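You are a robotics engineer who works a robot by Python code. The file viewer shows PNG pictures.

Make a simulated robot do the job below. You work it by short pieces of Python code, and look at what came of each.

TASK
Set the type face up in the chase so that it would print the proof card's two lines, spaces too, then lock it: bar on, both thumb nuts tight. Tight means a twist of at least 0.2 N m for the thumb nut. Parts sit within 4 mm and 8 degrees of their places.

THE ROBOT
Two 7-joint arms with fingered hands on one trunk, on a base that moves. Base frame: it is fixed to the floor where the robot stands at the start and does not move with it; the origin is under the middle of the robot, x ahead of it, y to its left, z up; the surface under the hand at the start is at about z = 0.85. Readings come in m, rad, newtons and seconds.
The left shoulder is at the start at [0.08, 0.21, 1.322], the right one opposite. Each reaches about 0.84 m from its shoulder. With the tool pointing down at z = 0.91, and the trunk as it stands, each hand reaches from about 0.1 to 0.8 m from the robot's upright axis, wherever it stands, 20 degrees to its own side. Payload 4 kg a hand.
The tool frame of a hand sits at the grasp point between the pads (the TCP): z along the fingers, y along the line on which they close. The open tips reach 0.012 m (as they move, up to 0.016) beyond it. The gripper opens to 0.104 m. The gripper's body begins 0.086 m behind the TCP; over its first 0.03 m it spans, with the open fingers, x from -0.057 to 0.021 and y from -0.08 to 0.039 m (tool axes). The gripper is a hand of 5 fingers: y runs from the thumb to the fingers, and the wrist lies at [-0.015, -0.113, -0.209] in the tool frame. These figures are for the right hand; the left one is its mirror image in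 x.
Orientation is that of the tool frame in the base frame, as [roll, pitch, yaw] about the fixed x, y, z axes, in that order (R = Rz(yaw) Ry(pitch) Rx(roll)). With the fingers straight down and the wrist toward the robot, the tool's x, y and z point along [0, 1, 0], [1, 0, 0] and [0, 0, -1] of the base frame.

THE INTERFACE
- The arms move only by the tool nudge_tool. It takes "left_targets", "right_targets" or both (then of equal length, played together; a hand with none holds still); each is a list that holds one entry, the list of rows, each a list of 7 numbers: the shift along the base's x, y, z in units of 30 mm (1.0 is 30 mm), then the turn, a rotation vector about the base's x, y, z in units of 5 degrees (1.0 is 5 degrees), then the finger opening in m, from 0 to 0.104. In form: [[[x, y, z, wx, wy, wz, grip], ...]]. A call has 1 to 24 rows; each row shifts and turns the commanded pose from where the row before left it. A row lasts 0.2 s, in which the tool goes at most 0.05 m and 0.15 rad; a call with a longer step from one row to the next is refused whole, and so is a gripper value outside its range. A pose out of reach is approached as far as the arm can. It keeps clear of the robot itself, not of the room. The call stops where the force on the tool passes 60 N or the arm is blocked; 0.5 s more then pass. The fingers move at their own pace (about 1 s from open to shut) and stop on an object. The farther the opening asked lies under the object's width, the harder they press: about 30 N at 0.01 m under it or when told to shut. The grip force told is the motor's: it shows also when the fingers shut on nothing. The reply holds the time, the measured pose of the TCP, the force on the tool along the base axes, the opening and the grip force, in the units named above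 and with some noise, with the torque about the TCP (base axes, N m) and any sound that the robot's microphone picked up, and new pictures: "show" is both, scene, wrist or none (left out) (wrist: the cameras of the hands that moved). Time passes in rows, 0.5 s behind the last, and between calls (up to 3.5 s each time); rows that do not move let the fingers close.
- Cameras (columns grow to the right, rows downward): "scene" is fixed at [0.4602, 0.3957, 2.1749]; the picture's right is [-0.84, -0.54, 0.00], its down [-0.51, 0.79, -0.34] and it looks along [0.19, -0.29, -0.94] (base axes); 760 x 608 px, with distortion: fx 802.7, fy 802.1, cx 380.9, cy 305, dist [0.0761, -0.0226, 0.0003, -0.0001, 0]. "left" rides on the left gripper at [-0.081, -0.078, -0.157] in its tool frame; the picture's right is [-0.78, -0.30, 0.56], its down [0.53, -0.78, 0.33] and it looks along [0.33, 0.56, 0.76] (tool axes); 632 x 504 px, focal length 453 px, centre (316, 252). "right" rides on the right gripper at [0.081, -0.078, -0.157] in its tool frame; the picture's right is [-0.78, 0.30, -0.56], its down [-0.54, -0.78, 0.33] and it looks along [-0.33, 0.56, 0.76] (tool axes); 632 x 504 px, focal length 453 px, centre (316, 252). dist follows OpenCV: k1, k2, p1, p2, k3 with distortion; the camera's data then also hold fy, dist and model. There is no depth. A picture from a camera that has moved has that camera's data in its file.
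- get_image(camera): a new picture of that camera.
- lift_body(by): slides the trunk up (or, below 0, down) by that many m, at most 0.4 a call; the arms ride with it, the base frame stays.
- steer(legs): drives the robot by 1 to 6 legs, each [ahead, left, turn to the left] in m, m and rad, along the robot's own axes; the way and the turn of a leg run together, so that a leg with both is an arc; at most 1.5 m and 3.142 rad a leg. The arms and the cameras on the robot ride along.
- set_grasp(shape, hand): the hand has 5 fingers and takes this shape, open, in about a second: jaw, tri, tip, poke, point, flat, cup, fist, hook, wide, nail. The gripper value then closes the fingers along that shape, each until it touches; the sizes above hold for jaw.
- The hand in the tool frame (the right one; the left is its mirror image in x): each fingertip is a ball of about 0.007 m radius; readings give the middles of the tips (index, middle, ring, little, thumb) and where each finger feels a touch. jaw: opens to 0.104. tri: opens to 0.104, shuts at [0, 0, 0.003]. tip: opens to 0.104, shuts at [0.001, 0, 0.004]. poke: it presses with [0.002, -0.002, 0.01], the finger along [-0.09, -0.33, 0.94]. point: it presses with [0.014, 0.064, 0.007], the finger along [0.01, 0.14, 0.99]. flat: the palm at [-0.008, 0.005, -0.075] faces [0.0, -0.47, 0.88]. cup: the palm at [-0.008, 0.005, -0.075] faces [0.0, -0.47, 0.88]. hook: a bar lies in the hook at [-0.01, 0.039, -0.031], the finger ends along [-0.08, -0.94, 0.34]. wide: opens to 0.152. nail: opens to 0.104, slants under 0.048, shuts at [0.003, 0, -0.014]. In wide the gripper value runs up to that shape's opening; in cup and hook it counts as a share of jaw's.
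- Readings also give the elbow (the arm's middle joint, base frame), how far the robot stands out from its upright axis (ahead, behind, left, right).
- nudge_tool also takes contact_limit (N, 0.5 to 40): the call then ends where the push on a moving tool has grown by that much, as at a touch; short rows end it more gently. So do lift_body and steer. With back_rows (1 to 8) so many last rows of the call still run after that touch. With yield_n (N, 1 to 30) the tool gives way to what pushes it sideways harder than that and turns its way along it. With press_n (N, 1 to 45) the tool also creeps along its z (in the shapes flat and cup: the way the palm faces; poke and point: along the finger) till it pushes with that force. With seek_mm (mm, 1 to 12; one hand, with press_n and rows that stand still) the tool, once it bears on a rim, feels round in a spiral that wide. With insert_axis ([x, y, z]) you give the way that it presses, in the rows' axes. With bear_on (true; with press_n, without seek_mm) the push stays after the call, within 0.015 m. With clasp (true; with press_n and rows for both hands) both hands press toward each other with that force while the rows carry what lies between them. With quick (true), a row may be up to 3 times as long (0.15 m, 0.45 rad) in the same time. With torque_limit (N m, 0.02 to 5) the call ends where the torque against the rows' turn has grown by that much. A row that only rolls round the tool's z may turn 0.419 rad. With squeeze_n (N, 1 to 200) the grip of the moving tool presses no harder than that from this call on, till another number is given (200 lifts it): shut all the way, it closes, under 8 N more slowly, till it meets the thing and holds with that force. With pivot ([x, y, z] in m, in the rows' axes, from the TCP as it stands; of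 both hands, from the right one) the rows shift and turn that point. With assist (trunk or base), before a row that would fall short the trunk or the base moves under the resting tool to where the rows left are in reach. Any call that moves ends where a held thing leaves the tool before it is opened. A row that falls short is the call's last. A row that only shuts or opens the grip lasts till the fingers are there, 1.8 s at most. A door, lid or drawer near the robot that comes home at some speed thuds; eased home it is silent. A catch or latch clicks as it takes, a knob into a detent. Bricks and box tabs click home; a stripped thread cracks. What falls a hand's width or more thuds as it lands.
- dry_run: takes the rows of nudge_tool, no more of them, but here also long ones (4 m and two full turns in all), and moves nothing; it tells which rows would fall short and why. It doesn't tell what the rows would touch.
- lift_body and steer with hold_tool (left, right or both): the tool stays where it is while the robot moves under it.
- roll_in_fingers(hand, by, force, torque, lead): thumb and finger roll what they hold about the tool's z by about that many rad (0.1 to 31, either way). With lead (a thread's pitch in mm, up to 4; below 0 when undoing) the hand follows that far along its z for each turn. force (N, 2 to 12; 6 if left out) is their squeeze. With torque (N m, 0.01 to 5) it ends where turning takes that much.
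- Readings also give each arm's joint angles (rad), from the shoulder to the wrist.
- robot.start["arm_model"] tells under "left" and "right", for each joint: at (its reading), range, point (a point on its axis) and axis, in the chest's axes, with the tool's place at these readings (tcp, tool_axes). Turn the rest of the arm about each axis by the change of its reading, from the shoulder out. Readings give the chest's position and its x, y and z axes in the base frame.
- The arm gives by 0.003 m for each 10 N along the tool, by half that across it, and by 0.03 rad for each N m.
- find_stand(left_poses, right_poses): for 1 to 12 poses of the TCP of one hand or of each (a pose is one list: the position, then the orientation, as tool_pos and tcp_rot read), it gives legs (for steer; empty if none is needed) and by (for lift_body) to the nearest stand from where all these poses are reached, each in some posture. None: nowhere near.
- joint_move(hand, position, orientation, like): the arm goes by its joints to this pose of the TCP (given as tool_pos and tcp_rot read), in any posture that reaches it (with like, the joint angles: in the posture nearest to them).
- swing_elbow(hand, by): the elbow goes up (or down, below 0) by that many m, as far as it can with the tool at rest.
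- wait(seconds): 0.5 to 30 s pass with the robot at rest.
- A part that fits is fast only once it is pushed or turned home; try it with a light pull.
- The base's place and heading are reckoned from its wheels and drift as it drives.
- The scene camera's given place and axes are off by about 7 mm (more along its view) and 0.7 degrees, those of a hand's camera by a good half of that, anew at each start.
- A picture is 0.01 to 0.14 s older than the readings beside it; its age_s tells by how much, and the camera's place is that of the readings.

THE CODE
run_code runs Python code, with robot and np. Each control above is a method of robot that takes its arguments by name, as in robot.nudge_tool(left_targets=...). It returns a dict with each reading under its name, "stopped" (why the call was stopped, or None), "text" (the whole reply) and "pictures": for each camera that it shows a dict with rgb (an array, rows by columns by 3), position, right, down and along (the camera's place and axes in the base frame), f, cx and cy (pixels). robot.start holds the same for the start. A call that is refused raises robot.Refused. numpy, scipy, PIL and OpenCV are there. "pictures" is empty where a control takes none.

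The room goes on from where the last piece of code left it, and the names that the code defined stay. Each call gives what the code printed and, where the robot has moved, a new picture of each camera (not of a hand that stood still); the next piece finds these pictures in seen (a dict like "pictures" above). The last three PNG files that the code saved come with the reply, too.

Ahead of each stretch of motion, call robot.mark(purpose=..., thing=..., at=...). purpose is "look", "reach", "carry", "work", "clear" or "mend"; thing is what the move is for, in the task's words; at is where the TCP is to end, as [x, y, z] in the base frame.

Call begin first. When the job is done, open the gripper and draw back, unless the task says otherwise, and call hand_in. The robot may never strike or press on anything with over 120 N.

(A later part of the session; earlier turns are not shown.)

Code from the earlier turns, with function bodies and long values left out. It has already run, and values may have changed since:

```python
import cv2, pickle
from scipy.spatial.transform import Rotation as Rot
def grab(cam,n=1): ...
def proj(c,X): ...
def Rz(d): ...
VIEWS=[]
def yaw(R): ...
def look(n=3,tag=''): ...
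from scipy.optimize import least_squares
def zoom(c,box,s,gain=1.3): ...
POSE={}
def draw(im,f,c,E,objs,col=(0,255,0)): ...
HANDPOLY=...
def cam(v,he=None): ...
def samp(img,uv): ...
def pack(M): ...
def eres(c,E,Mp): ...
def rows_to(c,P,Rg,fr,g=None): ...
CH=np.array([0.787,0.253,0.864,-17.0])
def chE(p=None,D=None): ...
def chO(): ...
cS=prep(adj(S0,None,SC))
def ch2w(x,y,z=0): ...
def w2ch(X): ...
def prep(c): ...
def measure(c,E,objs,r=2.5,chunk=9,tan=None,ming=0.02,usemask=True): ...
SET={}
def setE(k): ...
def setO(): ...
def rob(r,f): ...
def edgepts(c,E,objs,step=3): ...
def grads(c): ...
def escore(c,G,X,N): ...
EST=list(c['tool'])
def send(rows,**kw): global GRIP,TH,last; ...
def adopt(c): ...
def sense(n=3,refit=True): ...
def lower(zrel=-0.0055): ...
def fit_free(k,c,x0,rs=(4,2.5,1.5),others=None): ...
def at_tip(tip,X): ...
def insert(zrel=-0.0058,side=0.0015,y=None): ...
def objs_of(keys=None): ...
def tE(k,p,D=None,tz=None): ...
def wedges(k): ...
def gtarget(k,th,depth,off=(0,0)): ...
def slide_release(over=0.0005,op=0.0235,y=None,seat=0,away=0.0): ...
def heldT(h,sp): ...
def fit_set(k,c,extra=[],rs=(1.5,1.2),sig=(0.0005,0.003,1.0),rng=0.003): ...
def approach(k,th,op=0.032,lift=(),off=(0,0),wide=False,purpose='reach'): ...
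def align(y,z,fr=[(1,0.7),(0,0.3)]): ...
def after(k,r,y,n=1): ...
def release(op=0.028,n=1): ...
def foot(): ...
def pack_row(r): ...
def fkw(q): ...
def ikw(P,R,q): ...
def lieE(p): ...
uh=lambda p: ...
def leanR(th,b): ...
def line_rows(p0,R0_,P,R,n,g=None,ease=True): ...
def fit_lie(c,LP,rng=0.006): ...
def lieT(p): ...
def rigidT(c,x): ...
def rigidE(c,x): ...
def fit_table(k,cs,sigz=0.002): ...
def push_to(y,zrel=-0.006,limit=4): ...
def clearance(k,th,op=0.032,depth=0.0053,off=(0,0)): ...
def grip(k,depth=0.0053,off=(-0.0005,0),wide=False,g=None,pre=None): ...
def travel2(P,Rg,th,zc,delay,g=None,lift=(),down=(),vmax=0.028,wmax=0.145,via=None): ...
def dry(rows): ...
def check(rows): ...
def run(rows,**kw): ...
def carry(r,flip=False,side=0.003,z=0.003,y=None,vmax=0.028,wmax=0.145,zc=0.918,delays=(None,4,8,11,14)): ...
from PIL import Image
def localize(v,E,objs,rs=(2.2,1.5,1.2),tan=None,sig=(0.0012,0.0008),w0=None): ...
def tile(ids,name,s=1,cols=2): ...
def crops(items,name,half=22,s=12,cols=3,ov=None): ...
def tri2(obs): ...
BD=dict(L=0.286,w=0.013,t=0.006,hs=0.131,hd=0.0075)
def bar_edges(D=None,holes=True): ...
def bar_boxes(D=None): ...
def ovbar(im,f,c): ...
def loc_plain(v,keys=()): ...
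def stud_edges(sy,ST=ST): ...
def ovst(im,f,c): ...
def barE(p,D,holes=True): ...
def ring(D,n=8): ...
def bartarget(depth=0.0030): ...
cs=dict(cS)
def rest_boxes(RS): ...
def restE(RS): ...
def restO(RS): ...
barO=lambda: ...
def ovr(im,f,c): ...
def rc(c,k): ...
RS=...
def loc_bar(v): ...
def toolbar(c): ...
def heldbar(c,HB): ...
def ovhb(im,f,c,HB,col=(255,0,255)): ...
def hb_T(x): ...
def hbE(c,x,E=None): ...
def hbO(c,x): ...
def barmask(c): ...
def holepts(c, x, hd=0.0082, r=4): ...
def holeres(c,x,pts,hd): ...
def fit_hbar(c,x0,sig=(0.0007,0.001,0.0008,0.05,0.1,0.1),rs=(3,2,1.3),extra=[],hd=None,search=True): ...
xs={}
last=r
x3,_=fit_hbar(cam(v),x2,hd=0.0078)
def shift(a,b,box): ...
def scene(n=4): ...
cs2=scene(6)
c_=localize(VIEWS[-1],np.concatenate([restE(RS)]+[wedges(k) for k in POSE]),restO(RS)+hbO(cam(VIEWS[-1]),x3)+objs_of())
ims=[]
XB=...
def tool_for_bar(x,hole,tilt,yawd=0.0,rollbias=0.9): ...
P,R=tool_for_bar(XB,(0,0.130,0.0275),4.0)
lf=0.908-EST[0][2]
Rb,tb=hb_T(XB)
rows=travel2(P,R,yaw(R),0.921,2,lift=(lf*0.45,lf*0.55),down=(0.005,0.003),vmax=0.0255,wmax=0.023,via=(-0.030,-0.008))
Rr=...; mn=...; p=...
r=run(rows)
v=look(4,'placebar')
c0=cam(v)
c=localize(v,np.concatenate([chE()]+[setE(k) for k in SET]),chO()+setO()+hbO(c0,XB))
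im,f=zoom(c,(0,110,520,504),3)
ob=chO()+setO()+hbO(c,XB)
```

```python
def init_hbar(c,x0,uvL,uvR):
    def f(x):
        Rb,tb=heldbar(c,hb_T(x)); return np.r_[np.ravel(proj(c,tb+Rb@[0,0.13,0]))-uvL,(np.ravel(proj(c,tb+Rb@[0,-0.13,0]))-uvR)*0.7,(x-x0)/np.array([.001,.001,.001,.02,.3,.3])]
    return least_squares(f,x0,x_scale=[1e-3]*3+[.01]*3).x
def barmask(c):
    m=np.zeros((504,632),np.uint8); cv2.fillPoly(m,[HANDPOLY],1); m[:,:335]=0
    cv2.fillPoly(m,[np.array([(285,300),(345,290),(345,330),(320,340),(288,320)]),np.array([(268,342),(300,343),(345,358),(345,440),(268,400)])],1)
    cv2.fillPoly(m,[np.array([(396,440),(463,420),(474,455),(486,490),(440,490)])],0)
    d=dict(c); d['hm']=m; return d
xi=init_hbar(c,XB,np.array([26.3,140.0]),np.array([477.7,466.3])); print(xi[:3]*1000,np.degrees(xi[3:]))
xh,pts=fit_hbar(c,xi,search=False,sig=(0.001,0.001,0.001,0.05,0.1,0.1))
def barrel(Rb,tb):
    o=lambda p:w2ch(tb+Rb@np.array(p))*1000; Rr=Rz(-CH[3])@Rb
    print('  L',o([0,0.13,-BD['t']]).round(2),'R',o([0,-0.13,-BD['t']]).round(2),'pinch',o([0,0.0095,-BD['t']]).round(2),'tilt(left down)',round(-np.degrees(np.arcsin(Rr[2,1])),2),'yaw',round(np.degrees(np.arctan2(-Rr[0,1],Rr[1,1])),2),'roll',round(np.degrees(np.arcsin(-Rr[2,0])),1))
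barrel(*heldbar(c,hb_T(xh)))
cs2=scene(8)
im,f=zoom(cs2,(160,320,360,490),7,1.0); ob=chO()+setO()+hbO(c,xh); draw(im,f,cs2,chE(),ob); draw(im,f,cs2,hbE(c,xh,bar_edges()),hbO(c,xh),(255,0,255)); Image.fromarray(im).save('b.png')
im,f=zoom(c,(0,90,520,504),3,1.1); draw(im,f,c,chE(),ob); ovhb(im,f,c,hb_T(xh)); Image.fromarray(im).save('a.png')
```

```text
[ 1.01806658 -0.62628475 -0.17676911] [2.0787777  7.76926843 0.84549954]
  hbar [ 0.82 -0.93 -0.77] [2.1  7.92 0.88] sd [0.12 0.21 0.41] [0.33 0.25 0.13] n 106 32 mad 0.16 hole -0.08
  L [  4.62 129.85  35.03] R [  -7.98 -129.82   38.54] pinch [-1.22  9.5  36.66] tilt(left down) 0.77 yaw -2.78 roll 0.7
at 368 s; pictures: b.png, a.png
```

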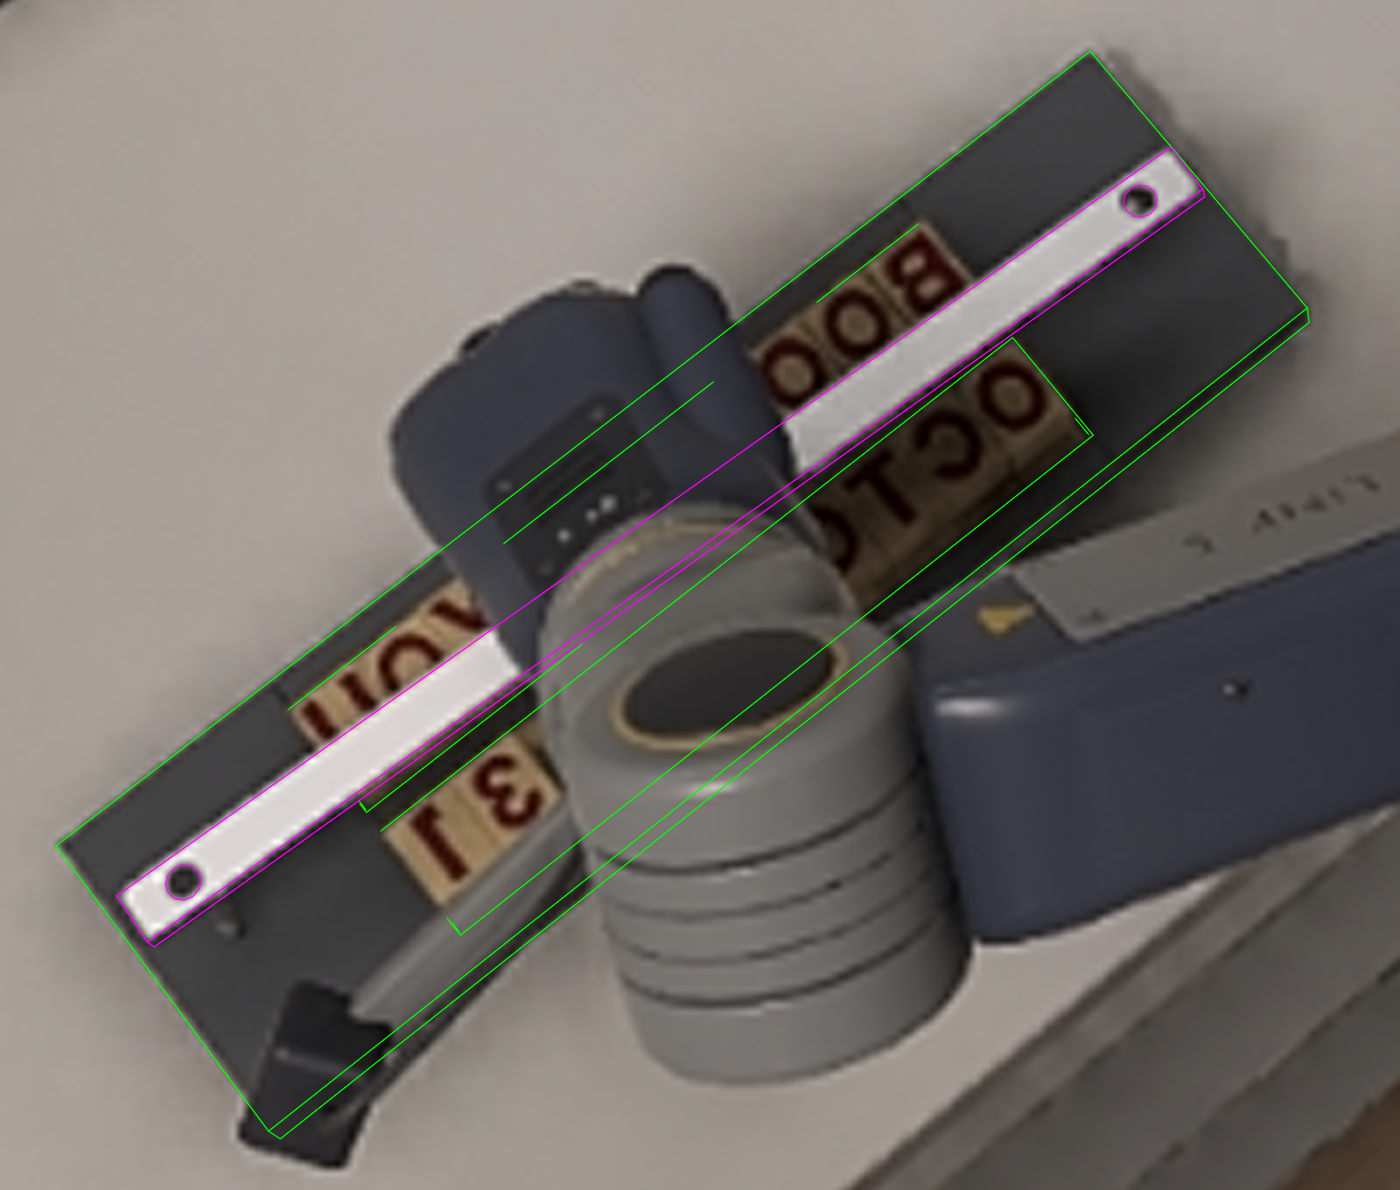

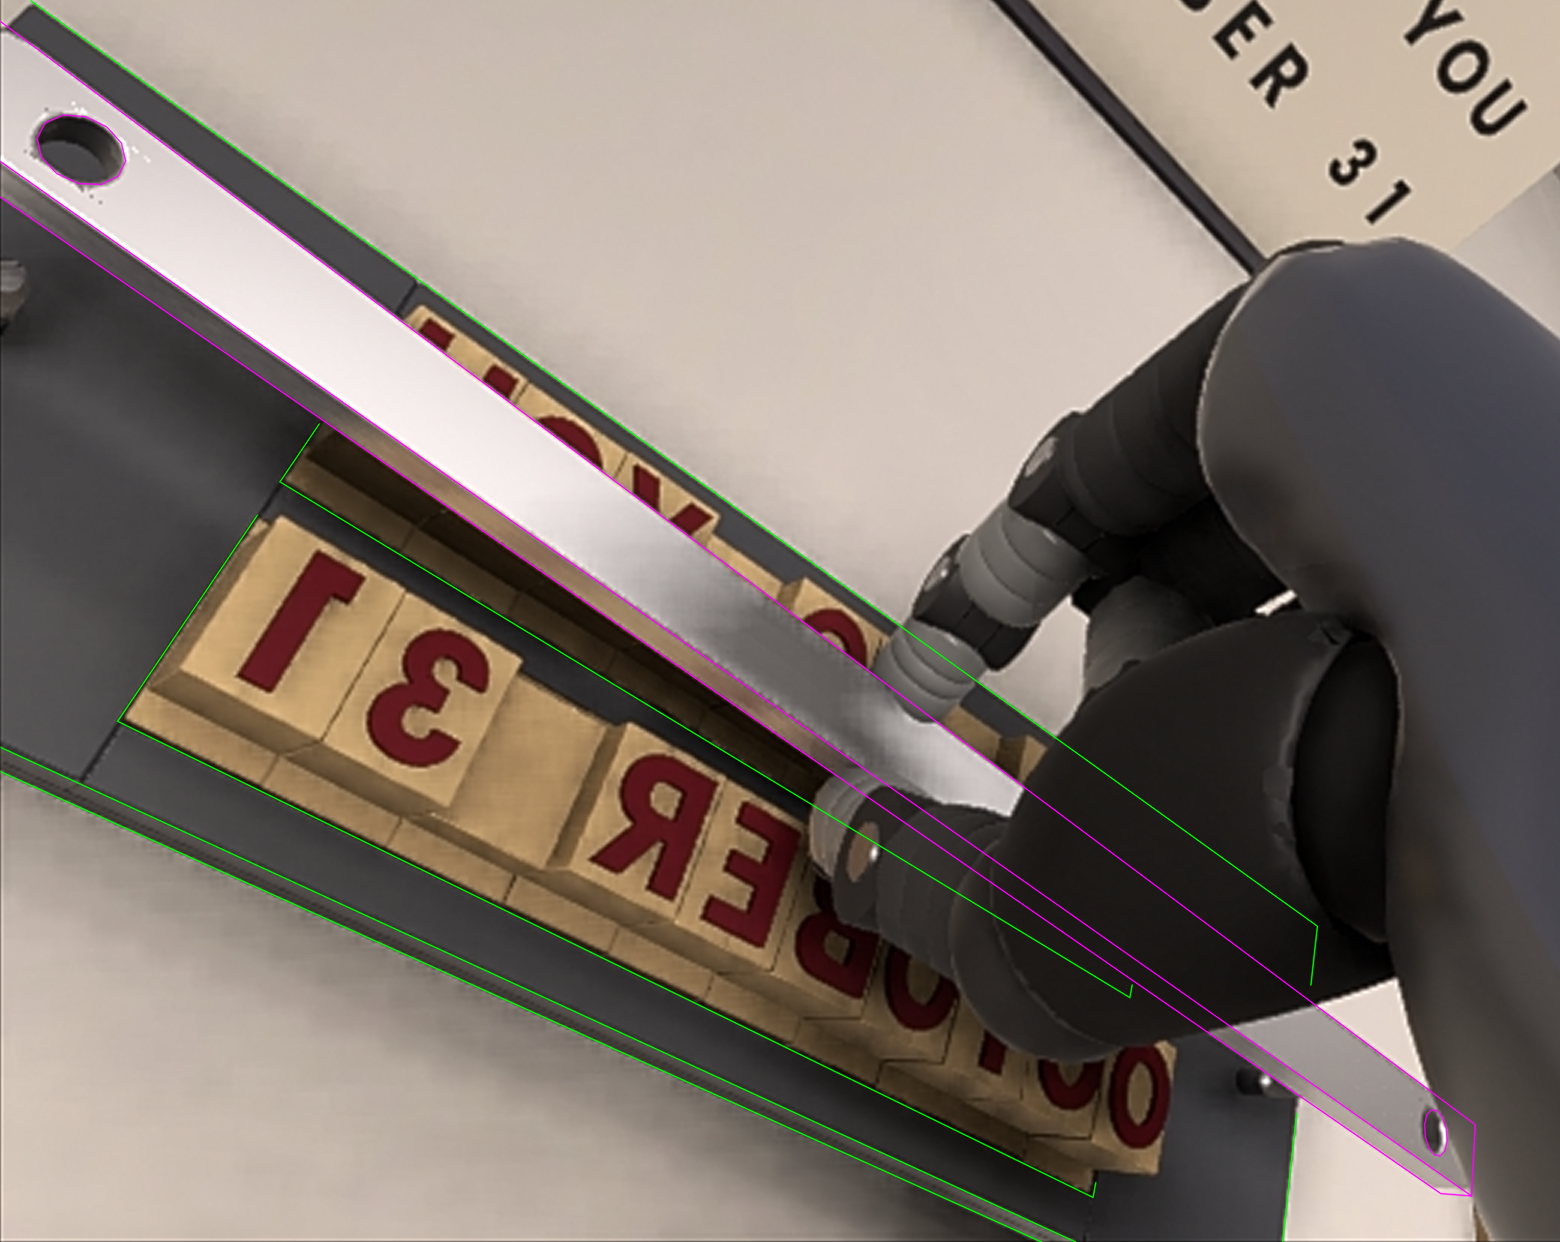

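```python
def scene_loc(n=6,extra=[]):
    s=scene(n); m=np.zeros((608,760),np.uint8); s['hm']=m
    E=chE(); sh=np.zeros(2)
    for r in(1.5,1.2):
        d=dict(s); d['cx']=s['cx']+sh[0]; d['cy']=s['cy']+sh[1]
        M=pack(measure(d,E,chO()+setO()+extra,r,ming=0.08))
        def f(x): d=dict(s); d['cx']=s['cx']+x[0]; d['cy']=s['cy']+x[1]; return rob(eres(d,E,M)/0.3,0.8)
        sh=least_squares(f,sh+1e-3).x
    print('  scene shift',sh.round(2),len(M[0])); s['cx']+=sh[0]; s['cy']+=sh[1]; return s
def sense_bar(x0,n=4,name='a.png',pre=None):
    v=look(n,'placebar'); c0=cam(v)
    c=localize(v,np.concatenate([chE()]+[setE(k) for k in SET]),chO()+setO()+hbO(c0,x0)); adopt(c)
    cm=barmask(c); G=grads(cm); best=[]
    E0=bar_edges(BD,False)
    for a in np.radians(np.arange(-4,4.1,0.5)):
        for b in np.radians(np.arange(-3,3.1,0.25)):
            y=x0+[0,0,0,0,a,b]; X,N=edgepts(cm,hbE(c,y,E0[[1,3,7]]),[],4); Xh,Nh=edgepts(cm,hbE(c,y,ring(BD,8)[8:]),[],2)
            best.append((escore(cm,G,X,N)[0]+0.5*escore(cm,G,Xh,Nh)[0],a,b))
    _,a,b=max(best); x1=x0+[0,0,0,0,a,b]
    x,pts=fit_hbar(c,x1,search=False,sig=(0.0007,0.0007,0.0006,0.02,0.1,0.1)); barrel(*heldbar(c,hb_T(x)))
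    s=scene_loc(6,hbO(c,x)); M=measure(s,hbE(c,x),hbO(c,x),1.3,chunk=8,ming=0.25)
    M=[m for m in M if m[0] in(0,1,2,3) and (m[0] in(0,2) or abs(m[1]-0.5)>0.24)]
    if len(M)>4:
        M=pack(M); e=eres(s,hbE(c,x),M); 
        print('  scene res px',{(int(k),sd):round(float(np.median(e[q])),2) for k in np.unique(M[0]) for sd,q in(('a',(M[0]==k)&(M[1]<0.5)),('b',(M[0]==k)&(M[1]>=0.5))) if q.any()})
    ob=chO()+setO()+hbO(c,x); ims=[]
    for cc,box,sc_,g in((c,(0,100,120,220),6,1.1),(c,(385,390,505,510),6,1.3)):
        im,f=zoom(cc,box,sc_,g); draw(im,f,cc,chE(),ob); ovhb(im,f,cc,hb_T(x))
        for sy in(1,-1): draw(im,f,cc,stud_edges(sy,dict(y=0.1302,h=0.0157,r=0.002))[12:],[],(0,255,255))
        ims.append(im)
    for box in((165,420,225,480),(290,320,350,380)):
        im,f=zoom(s,box,12,1.0); draw(im,f,s,chE(),ob); draw(im,f,s,hbE(c,x,bar_edges()),hbO(c,x),(255,0,255)); ims.append(im)
    Image.fromarray(np.vstack([np.hstack(ims[:2]),np.hstack(ims[2:])])).save(name)
    return c,x
def bar_rows(x,hole,tilt,fr,yawd=0.0):
    P,R=tool_for_bar(x,hole,tilt,yawd,rollbias=1.2); print('  step',(Rz(-CH[3])@(P-EST[0])*1000).round(2),np.degrees(Rz(-CH[3])@Rot.from_matrix(R@EST[1].T).as_rotvec()).round(2))
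    return rows_to({'tool':EST},P,R,fr)
XB=xh
run(bar_rows(XB,(0.0,0.130,0.0200),4.5,[(0.2,0.15),(0.3,0.3),(0.3,0.3),(0.15,0.18),(0.05,0.07)]))
c,XB=sense_bar(XB)
```

```text
step [ 1.17  0.78 -7.17] [-3.73  0.54  2.67]
  t 369.3 F [0.1, 0.2, -1.0] w 0.0116 gf 9.4 stop None q [0.64, 0.33, -1.35, 1.69, -0.37, -1.7, 1.11]
  loc n 489 mad 0.19 dtool [0.5 0.8 1. ] drot [-0.01 -0.03  0.04]
  moved-vs-told [-0.5  0.5 -0.1] [ 0.02 -0.09  0.18]
  hbar [ 0.99 -0.87 -0.76] [2.06 7.37 1.02] sd [0.13 0.19 0.37] [0.36 0.26 0.14] n 100 32 mad 0.23 hole -0.09
  L [ -0.58 130.36  18.84] R [  -0.8  -128.65   41.56] pinch [-0.68 10.32 29.37] tilt(left down) 5.01 yaw -0.05 roll 1.0
  scene shift [ 0.19 -0.33] 69
  scene res px {(0, 'b'): 0.27, (1, 'a'): -0.36, (1, 'b'): -0.15, (2, 'b'): 0.39, (3, 'a'): -0.1, (3, 'b'): 0.25}
at 369 s; pictures: scene, right, a.png
```

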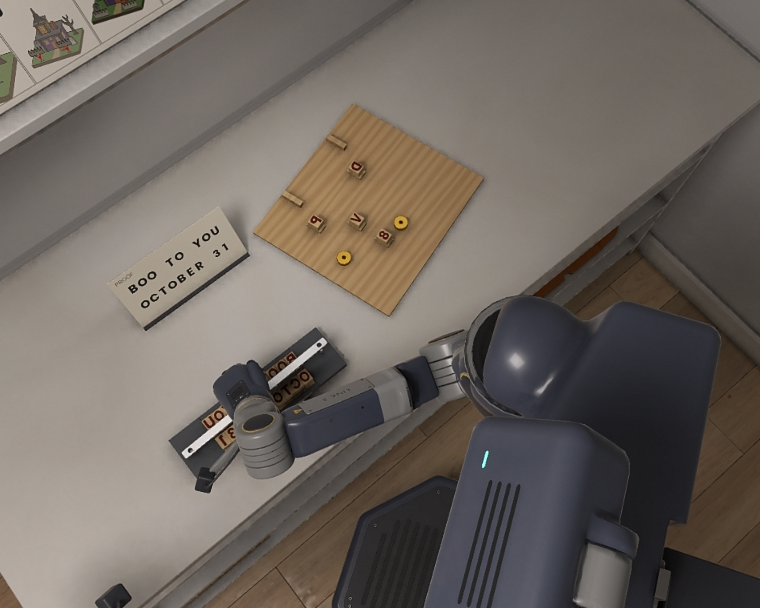

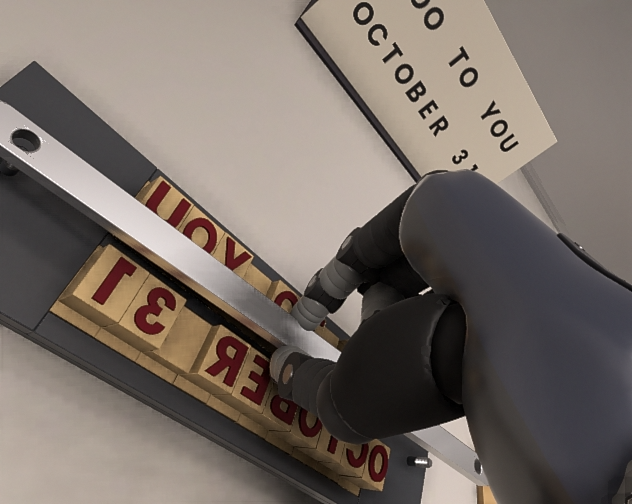

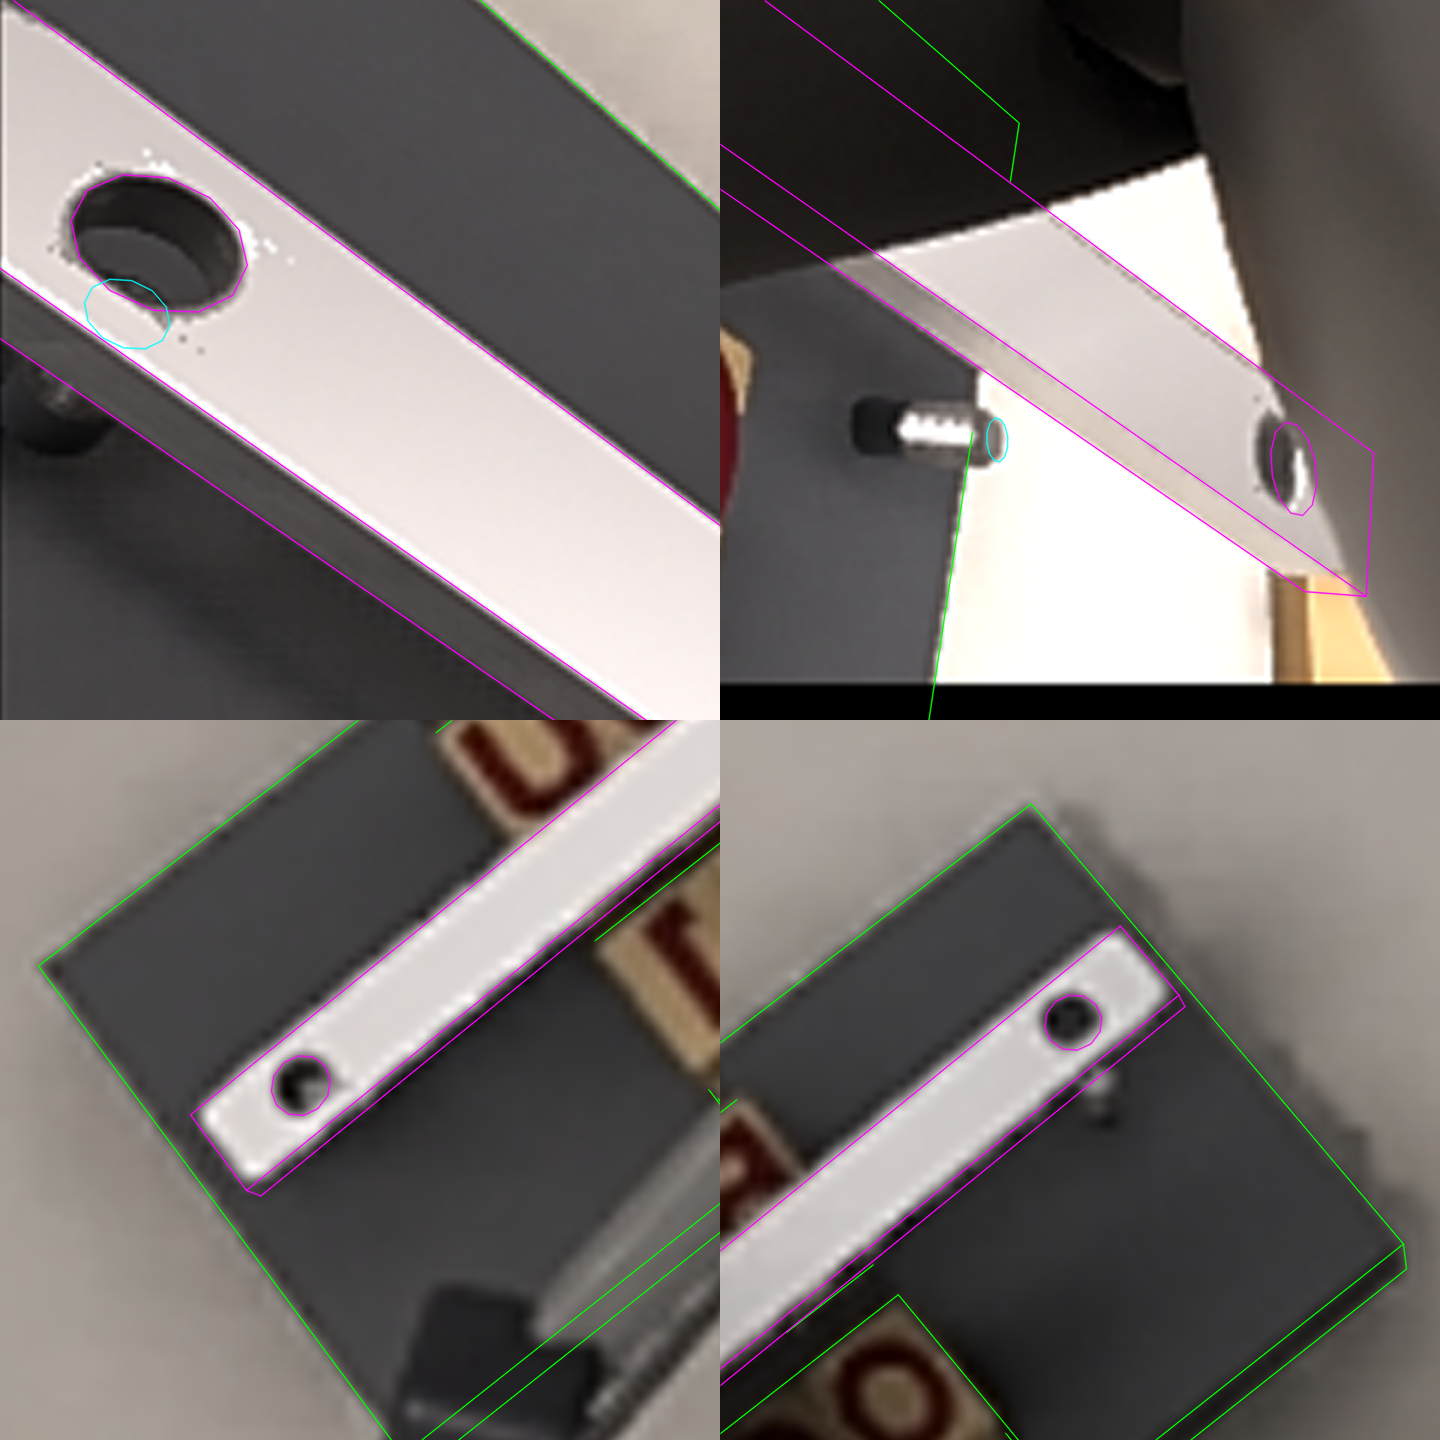

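```python
def rholepts(c,x,hd,r=3.5):
    Rb,tb=heldbar(c,hb_T(x)); out=[]; C=np.ravel(proj(c,tb+Rb@[0,-0.130,0]))
    for a in np.radians(np.arange(0,181,15)):
        uv=np.ravel(proj(c,tb+Rb@[hd/2*np.cos(a),-0.130+hd/2*np.sin(a),0])); n=(uv-C)/np.linalg.norm(uv-C); o=np.arange(-r,r+1.01,.25); G=uv+o[:,None]*n
        l=samp(c['lum'],G[None])[0]; g=(l[4:]-l[:-4])/l.max(); i=int(np.argmax(g))
        if g[i]>0.12 and G[i+2][0]<474+(G[i+2][1]-452)*0.42: out.append(G[i+2])
    return np.array(out)
def rholeres(c,x,pts,hd):
    if len(pts)==0: return np.zeros(0)
    Rb,tb=heldbar(c,hb_T(x)); t=np.linspace(-0.5,np.pi+0.5,120); uv=proj(c,tb+np.c_[hd/2*np.cos(t),-0.130+hd/2*np.sin(t),0*t]@Rb.T)
    d=pts[:,None]-uv[None]; i=np.linalg.norm(d,axis=2).argmin(1).clip(1,118); tg=uv[i+1]-uv[i-1]; tg/=np.linalg.norm(tg,axis=1)[:,None]; dd=d[np.arange(len(pts)),i]
    return dd[:,0]*tg[:,1]-dd[:,1]*tg[:,0]
def fit_hbar(c,x0,sig=(0.0007,0.0007,0.0006,0.02,0.1,0.1),rs=(3,2,1.3),extra=[],hd=None,search=False):
    c=barmask(c); x=np.array(x0,float); hd=hd or BD['hd']; xp=np.r_[0.0008,-0.0008,-0.0006,0.035,x[4:]]
    for r in rs:
        M=pack(measure(c,hbE(c,x),hbO(c,x)+extra,r,chunk=10)); pts=holepts(c,x,hd,r+1.5); rp=rholepts(c,x,hd,r+1.5)
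        s=least_squares(lambda y:np.r_[rob(eres(c,hbE(c,y),M)/0.45,r/1.4),rob(holeres(c,y,pts,hd)/0.5,r),rob(rholeres(c,y,rp,hd)/0.4,2*r),(y-xp)/np.array(sig)],x+1e-6,x_scale=[1e-3]*3+[.01]*3); x=s.x
    cov=np.linalg.inv(s.jac.T@s.jac); sd=np.sqrt(np.diag(cov))
    print('  hbar',(x[:3]*1000).round(2),np.degrees(x[3:]).round(2),'sd',(sd[:3]*1000).round(2),np.degrees(sd[3:]).round(2),'n',len(M[0]),len(pts),len(rp),'mad',round(np.median(np.abs(eres(c,hbE(c,x),M))),2),'hole',round(np.median(holeres(c,x,pts,hd))*0.35,2),rholeres(c,x,rp,hd).round(1))
    return x,pts
c,XB=sense_bar(XB,n=6)
```

```text
loc n 490 mad 0.19 dtool [0.5 0.8 1. ] drot [-0.01 -0.03  0.05]
  moved-vs-told [ 0.  0. -0.] [ 0. -0.  0.]
  hbar [ 1.01 -0.56 -0.14] [2.26 7.82 0.76] sd [0.14 0.15 0.28] [0.4  0.15 0.09] n 101 32 11 mad 0.24 hole -0.09 [-0.5  0.   0.   0.2  0.   0.   0.   0.  -0.2  0.1  0.3]
  L [ -0.79 130.38  19.18] R [   0.09 -128.8    39.84] pinch [-0.38 10.26 28.76] tilt(left down) 4.56 yaw 0.2 roll 1.3
  scene shift [ 0.19 -0.32] 69
  scene res px {(0, 'b'): 0.25, (1, 'a'): -0.12, (1, 'b'): -0.18, (2, 'b'): 0.41, (3, 'a'): -0.07, (3, 'b'): 0.04}
at 369 s; pictures: a.png
```

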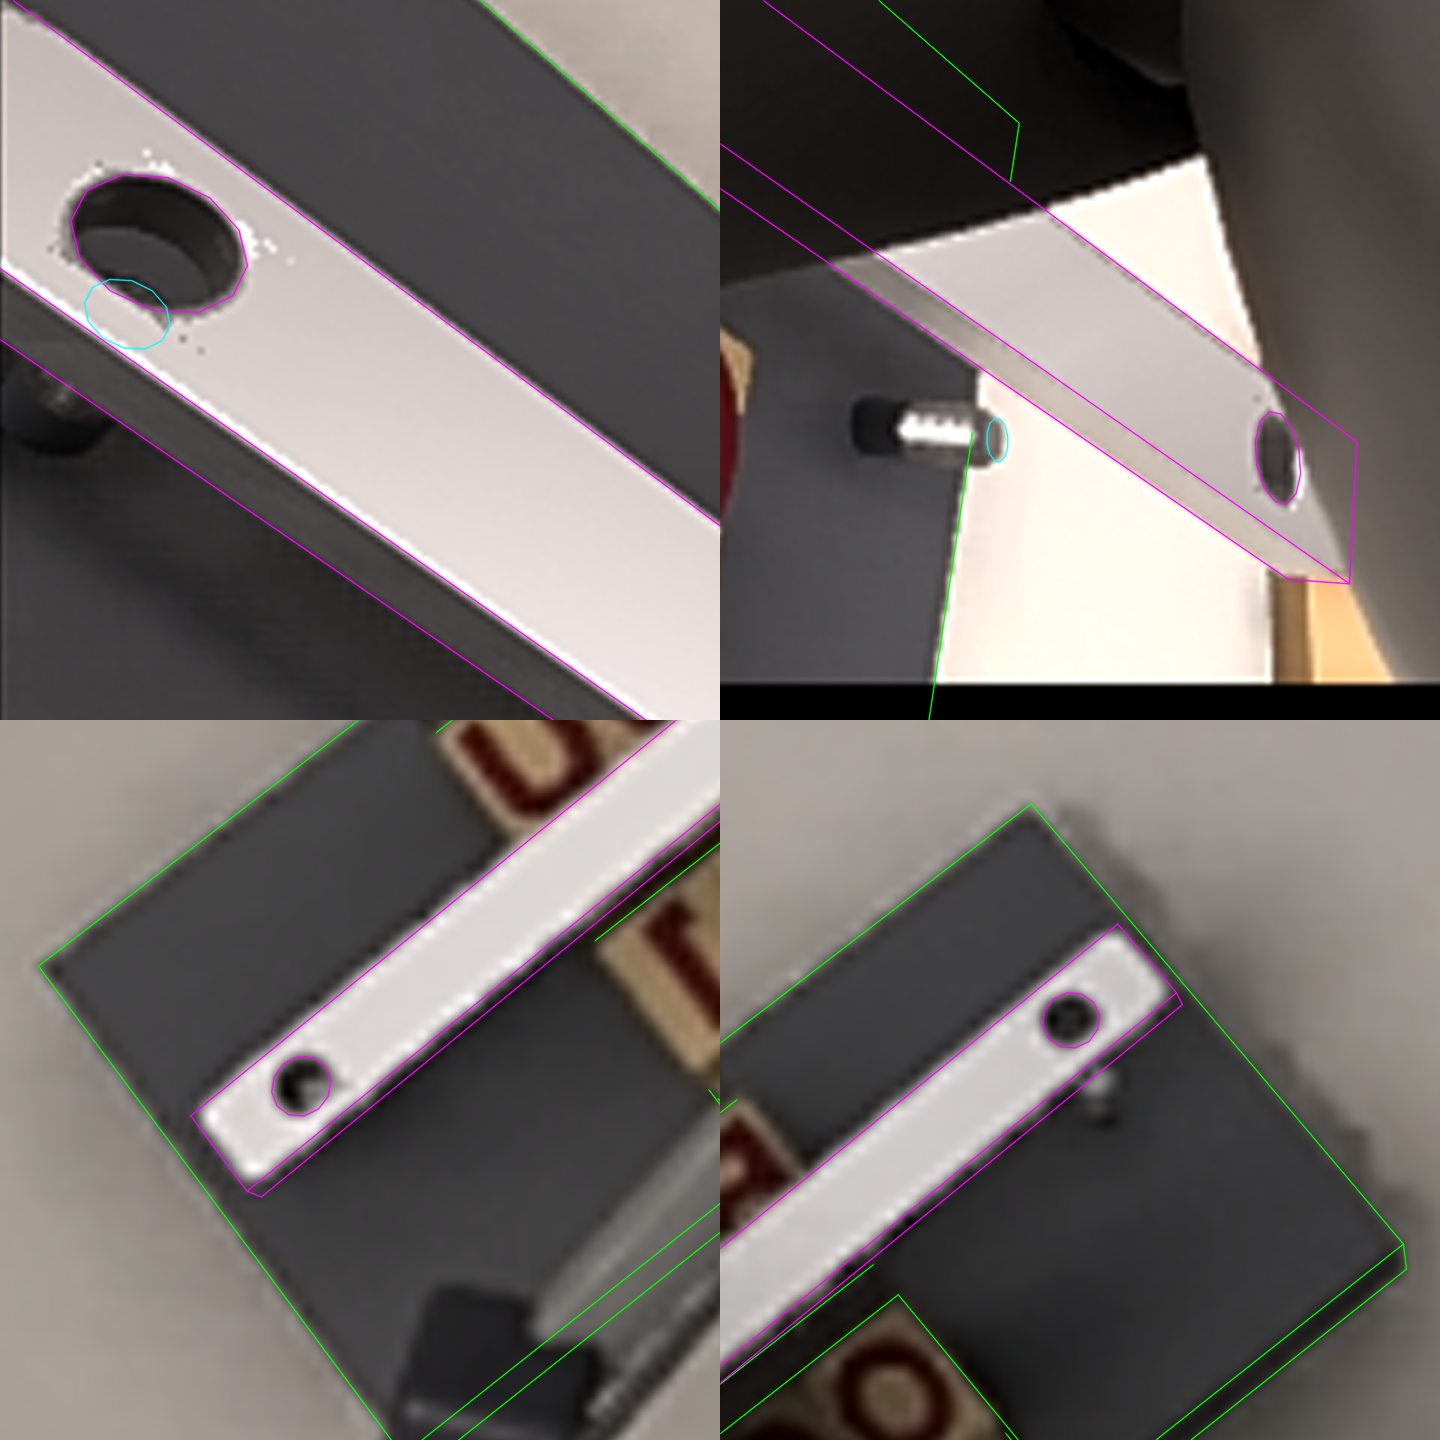

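```python
r=send(bar_rows(XB,(0.00015,0.1300,0.0128),4.6,[(1,0.2),(0,0.3),(0,0.3),(0,0.2)],yawd=0.0),contact_limit=3)
c,XB=sense_bar(XB,n=6); print(last['right_touch'])
```

```text
step [ 0.39 -0.37 -6.29] [-0.05 -0.1  -0.27]
  t 370.5 F [-0.6, 0.2, 0.6] w 0.0116 gf 10.2 stop None q [0.67, 0.33, -1.38, 1.67, -0.36, -1.69, 1.13]
  loc n 474 mad 0.2 dtool [-0.3  0.5  0.3] drot [-0.02 -0.03 -0.03]
  moved-vs-told [ 0.4 -0.5 -0.2] [0.27 0.09 0.3 ]
  hbar [ 1.08 -0.58 -0.07] [2.29 7.78 0.77] sd [0.14 0.14 0.27] [0.37 0.14 0.09] n 105 30 11 mad 0.18 hole -0.08 [-0.3 -0.  -0.  -0.   0.   0.   0.   0.   0.   0.1  0.3]
  L [  0.08 129.75  12.95] R [   1.08 -129.47   32.97] pinch [ 0.54  9.61 22.22] tilt(left down) 4.42 yaw 0.22 roll 1.4
  scene shift [ 0.17 -0.33] 71
  scene res px {(0, 'a'): 0.35, (1, 'a'): 0.38, (1, 'b'): 0.15, (2, 'b'): 0.22, (3, 'a'): -0.44, (3, 'b'): -0.48}
[[0.0024, 0.0068, 0.0028], None, None, None, [0.0018, -0.0066, 0.0037]]
at 370 s; pictures: scene, right, a.png
```

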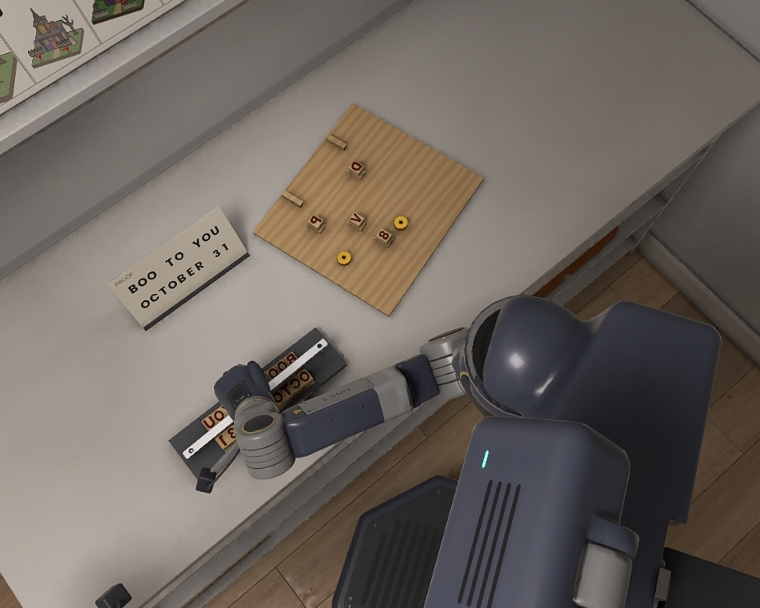

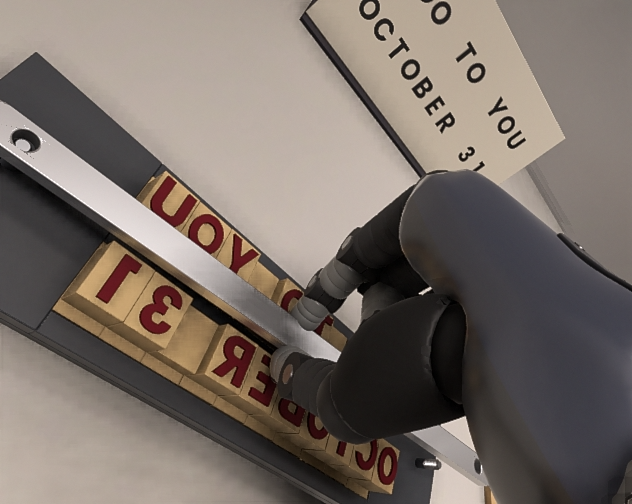

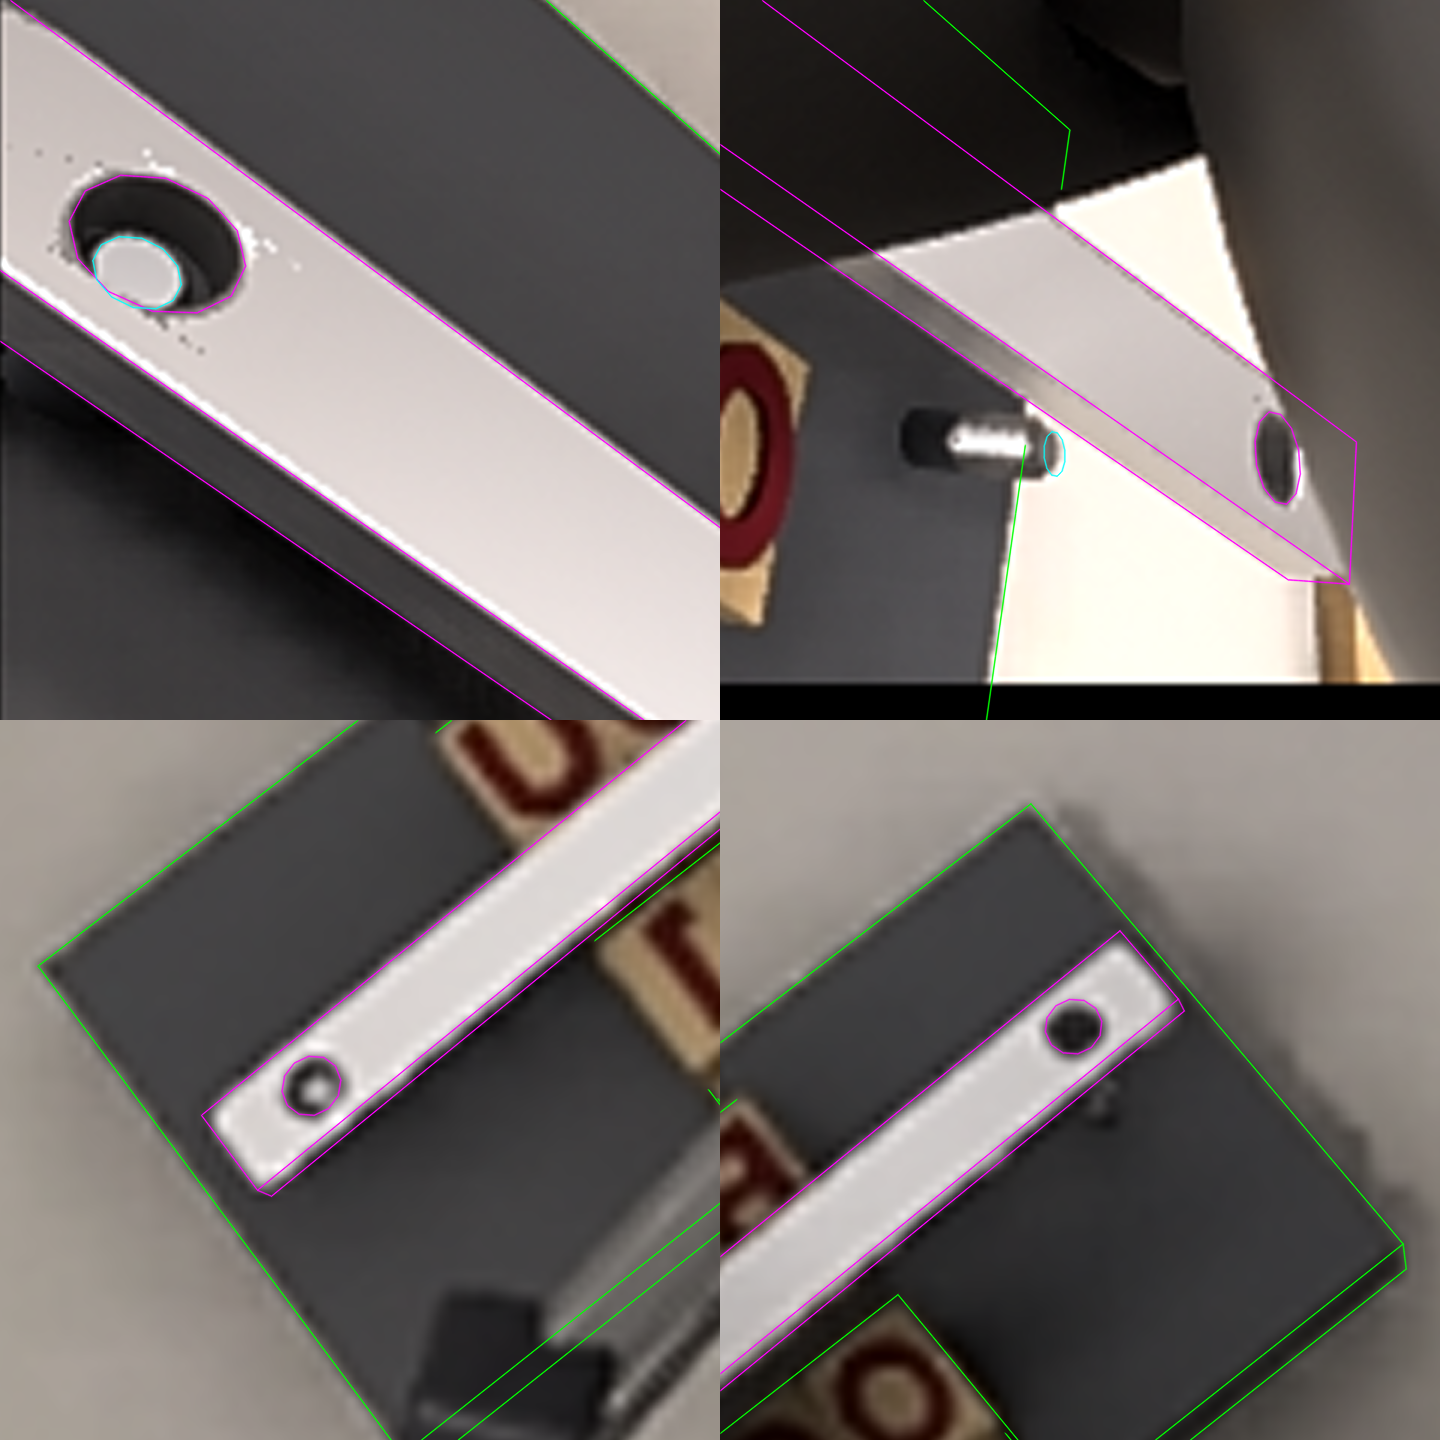

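```python
r=send(bar_rows(XB,(0.00015,0.1297,0.0078),6.9,[(0.3,0.3),(0.4,0.4),(0.3,0.3)],yawd=0.0),contact_limit=3)
c,XB=sense_bar(XB,n=6); print(last['right_touch'])
```

```text
step [-0.55  0.73  0.08] [-2.49 -0.2  -0.28]
  t 371.4 F [-0.1, 0.2, -0.4] w 0.0116 gf 10.2 stop None q [0.59, 0.37, -1.35, 1.64, -0.35, -1.74, 1.15]
  loc n 452 mad 0.2 dtool [0.9 0.5 0.6] drot [-0.01 -0.04  0.  ]
  moved-vs-told [-0.5  0.1  0.5] [-0.39  0.08 -0.17]
  hbar [ 1.06 -0.57 -0.26] [2.87 8.22 0.2 ] sd [0.13 0.14 0.26] [0.4  0.14 0.09] n 100 32 11 mad 0.21 hole -0.18 [ 0.   0.1 -0.3 -0.1  0.1  0.  -0.   0.2 -0.2  0.1  0.3]
  L [ -1.09 129.66   8.49] R [   0.13 -128.47   39.6 ] pinch [-0.52 10.03 22.91] tilt(left down) 6.87 yaw 0.27 roll 1.8
  scene shift [ 0.16 -0.32] 73
  scene res px {(0, 'b'): 0.21, (1, 'a'): 0.1, (1, 'b'): -0.07, (2, 'a'): 0.42, (3, 'a'): -0.23, (3, 'b'): -0.17}
[[0.0007, 0.0067, 0.003], None, None, None, [0.0013, -0.0061, 0.0027]]
at 371 s; pictures: scene, a.png
```

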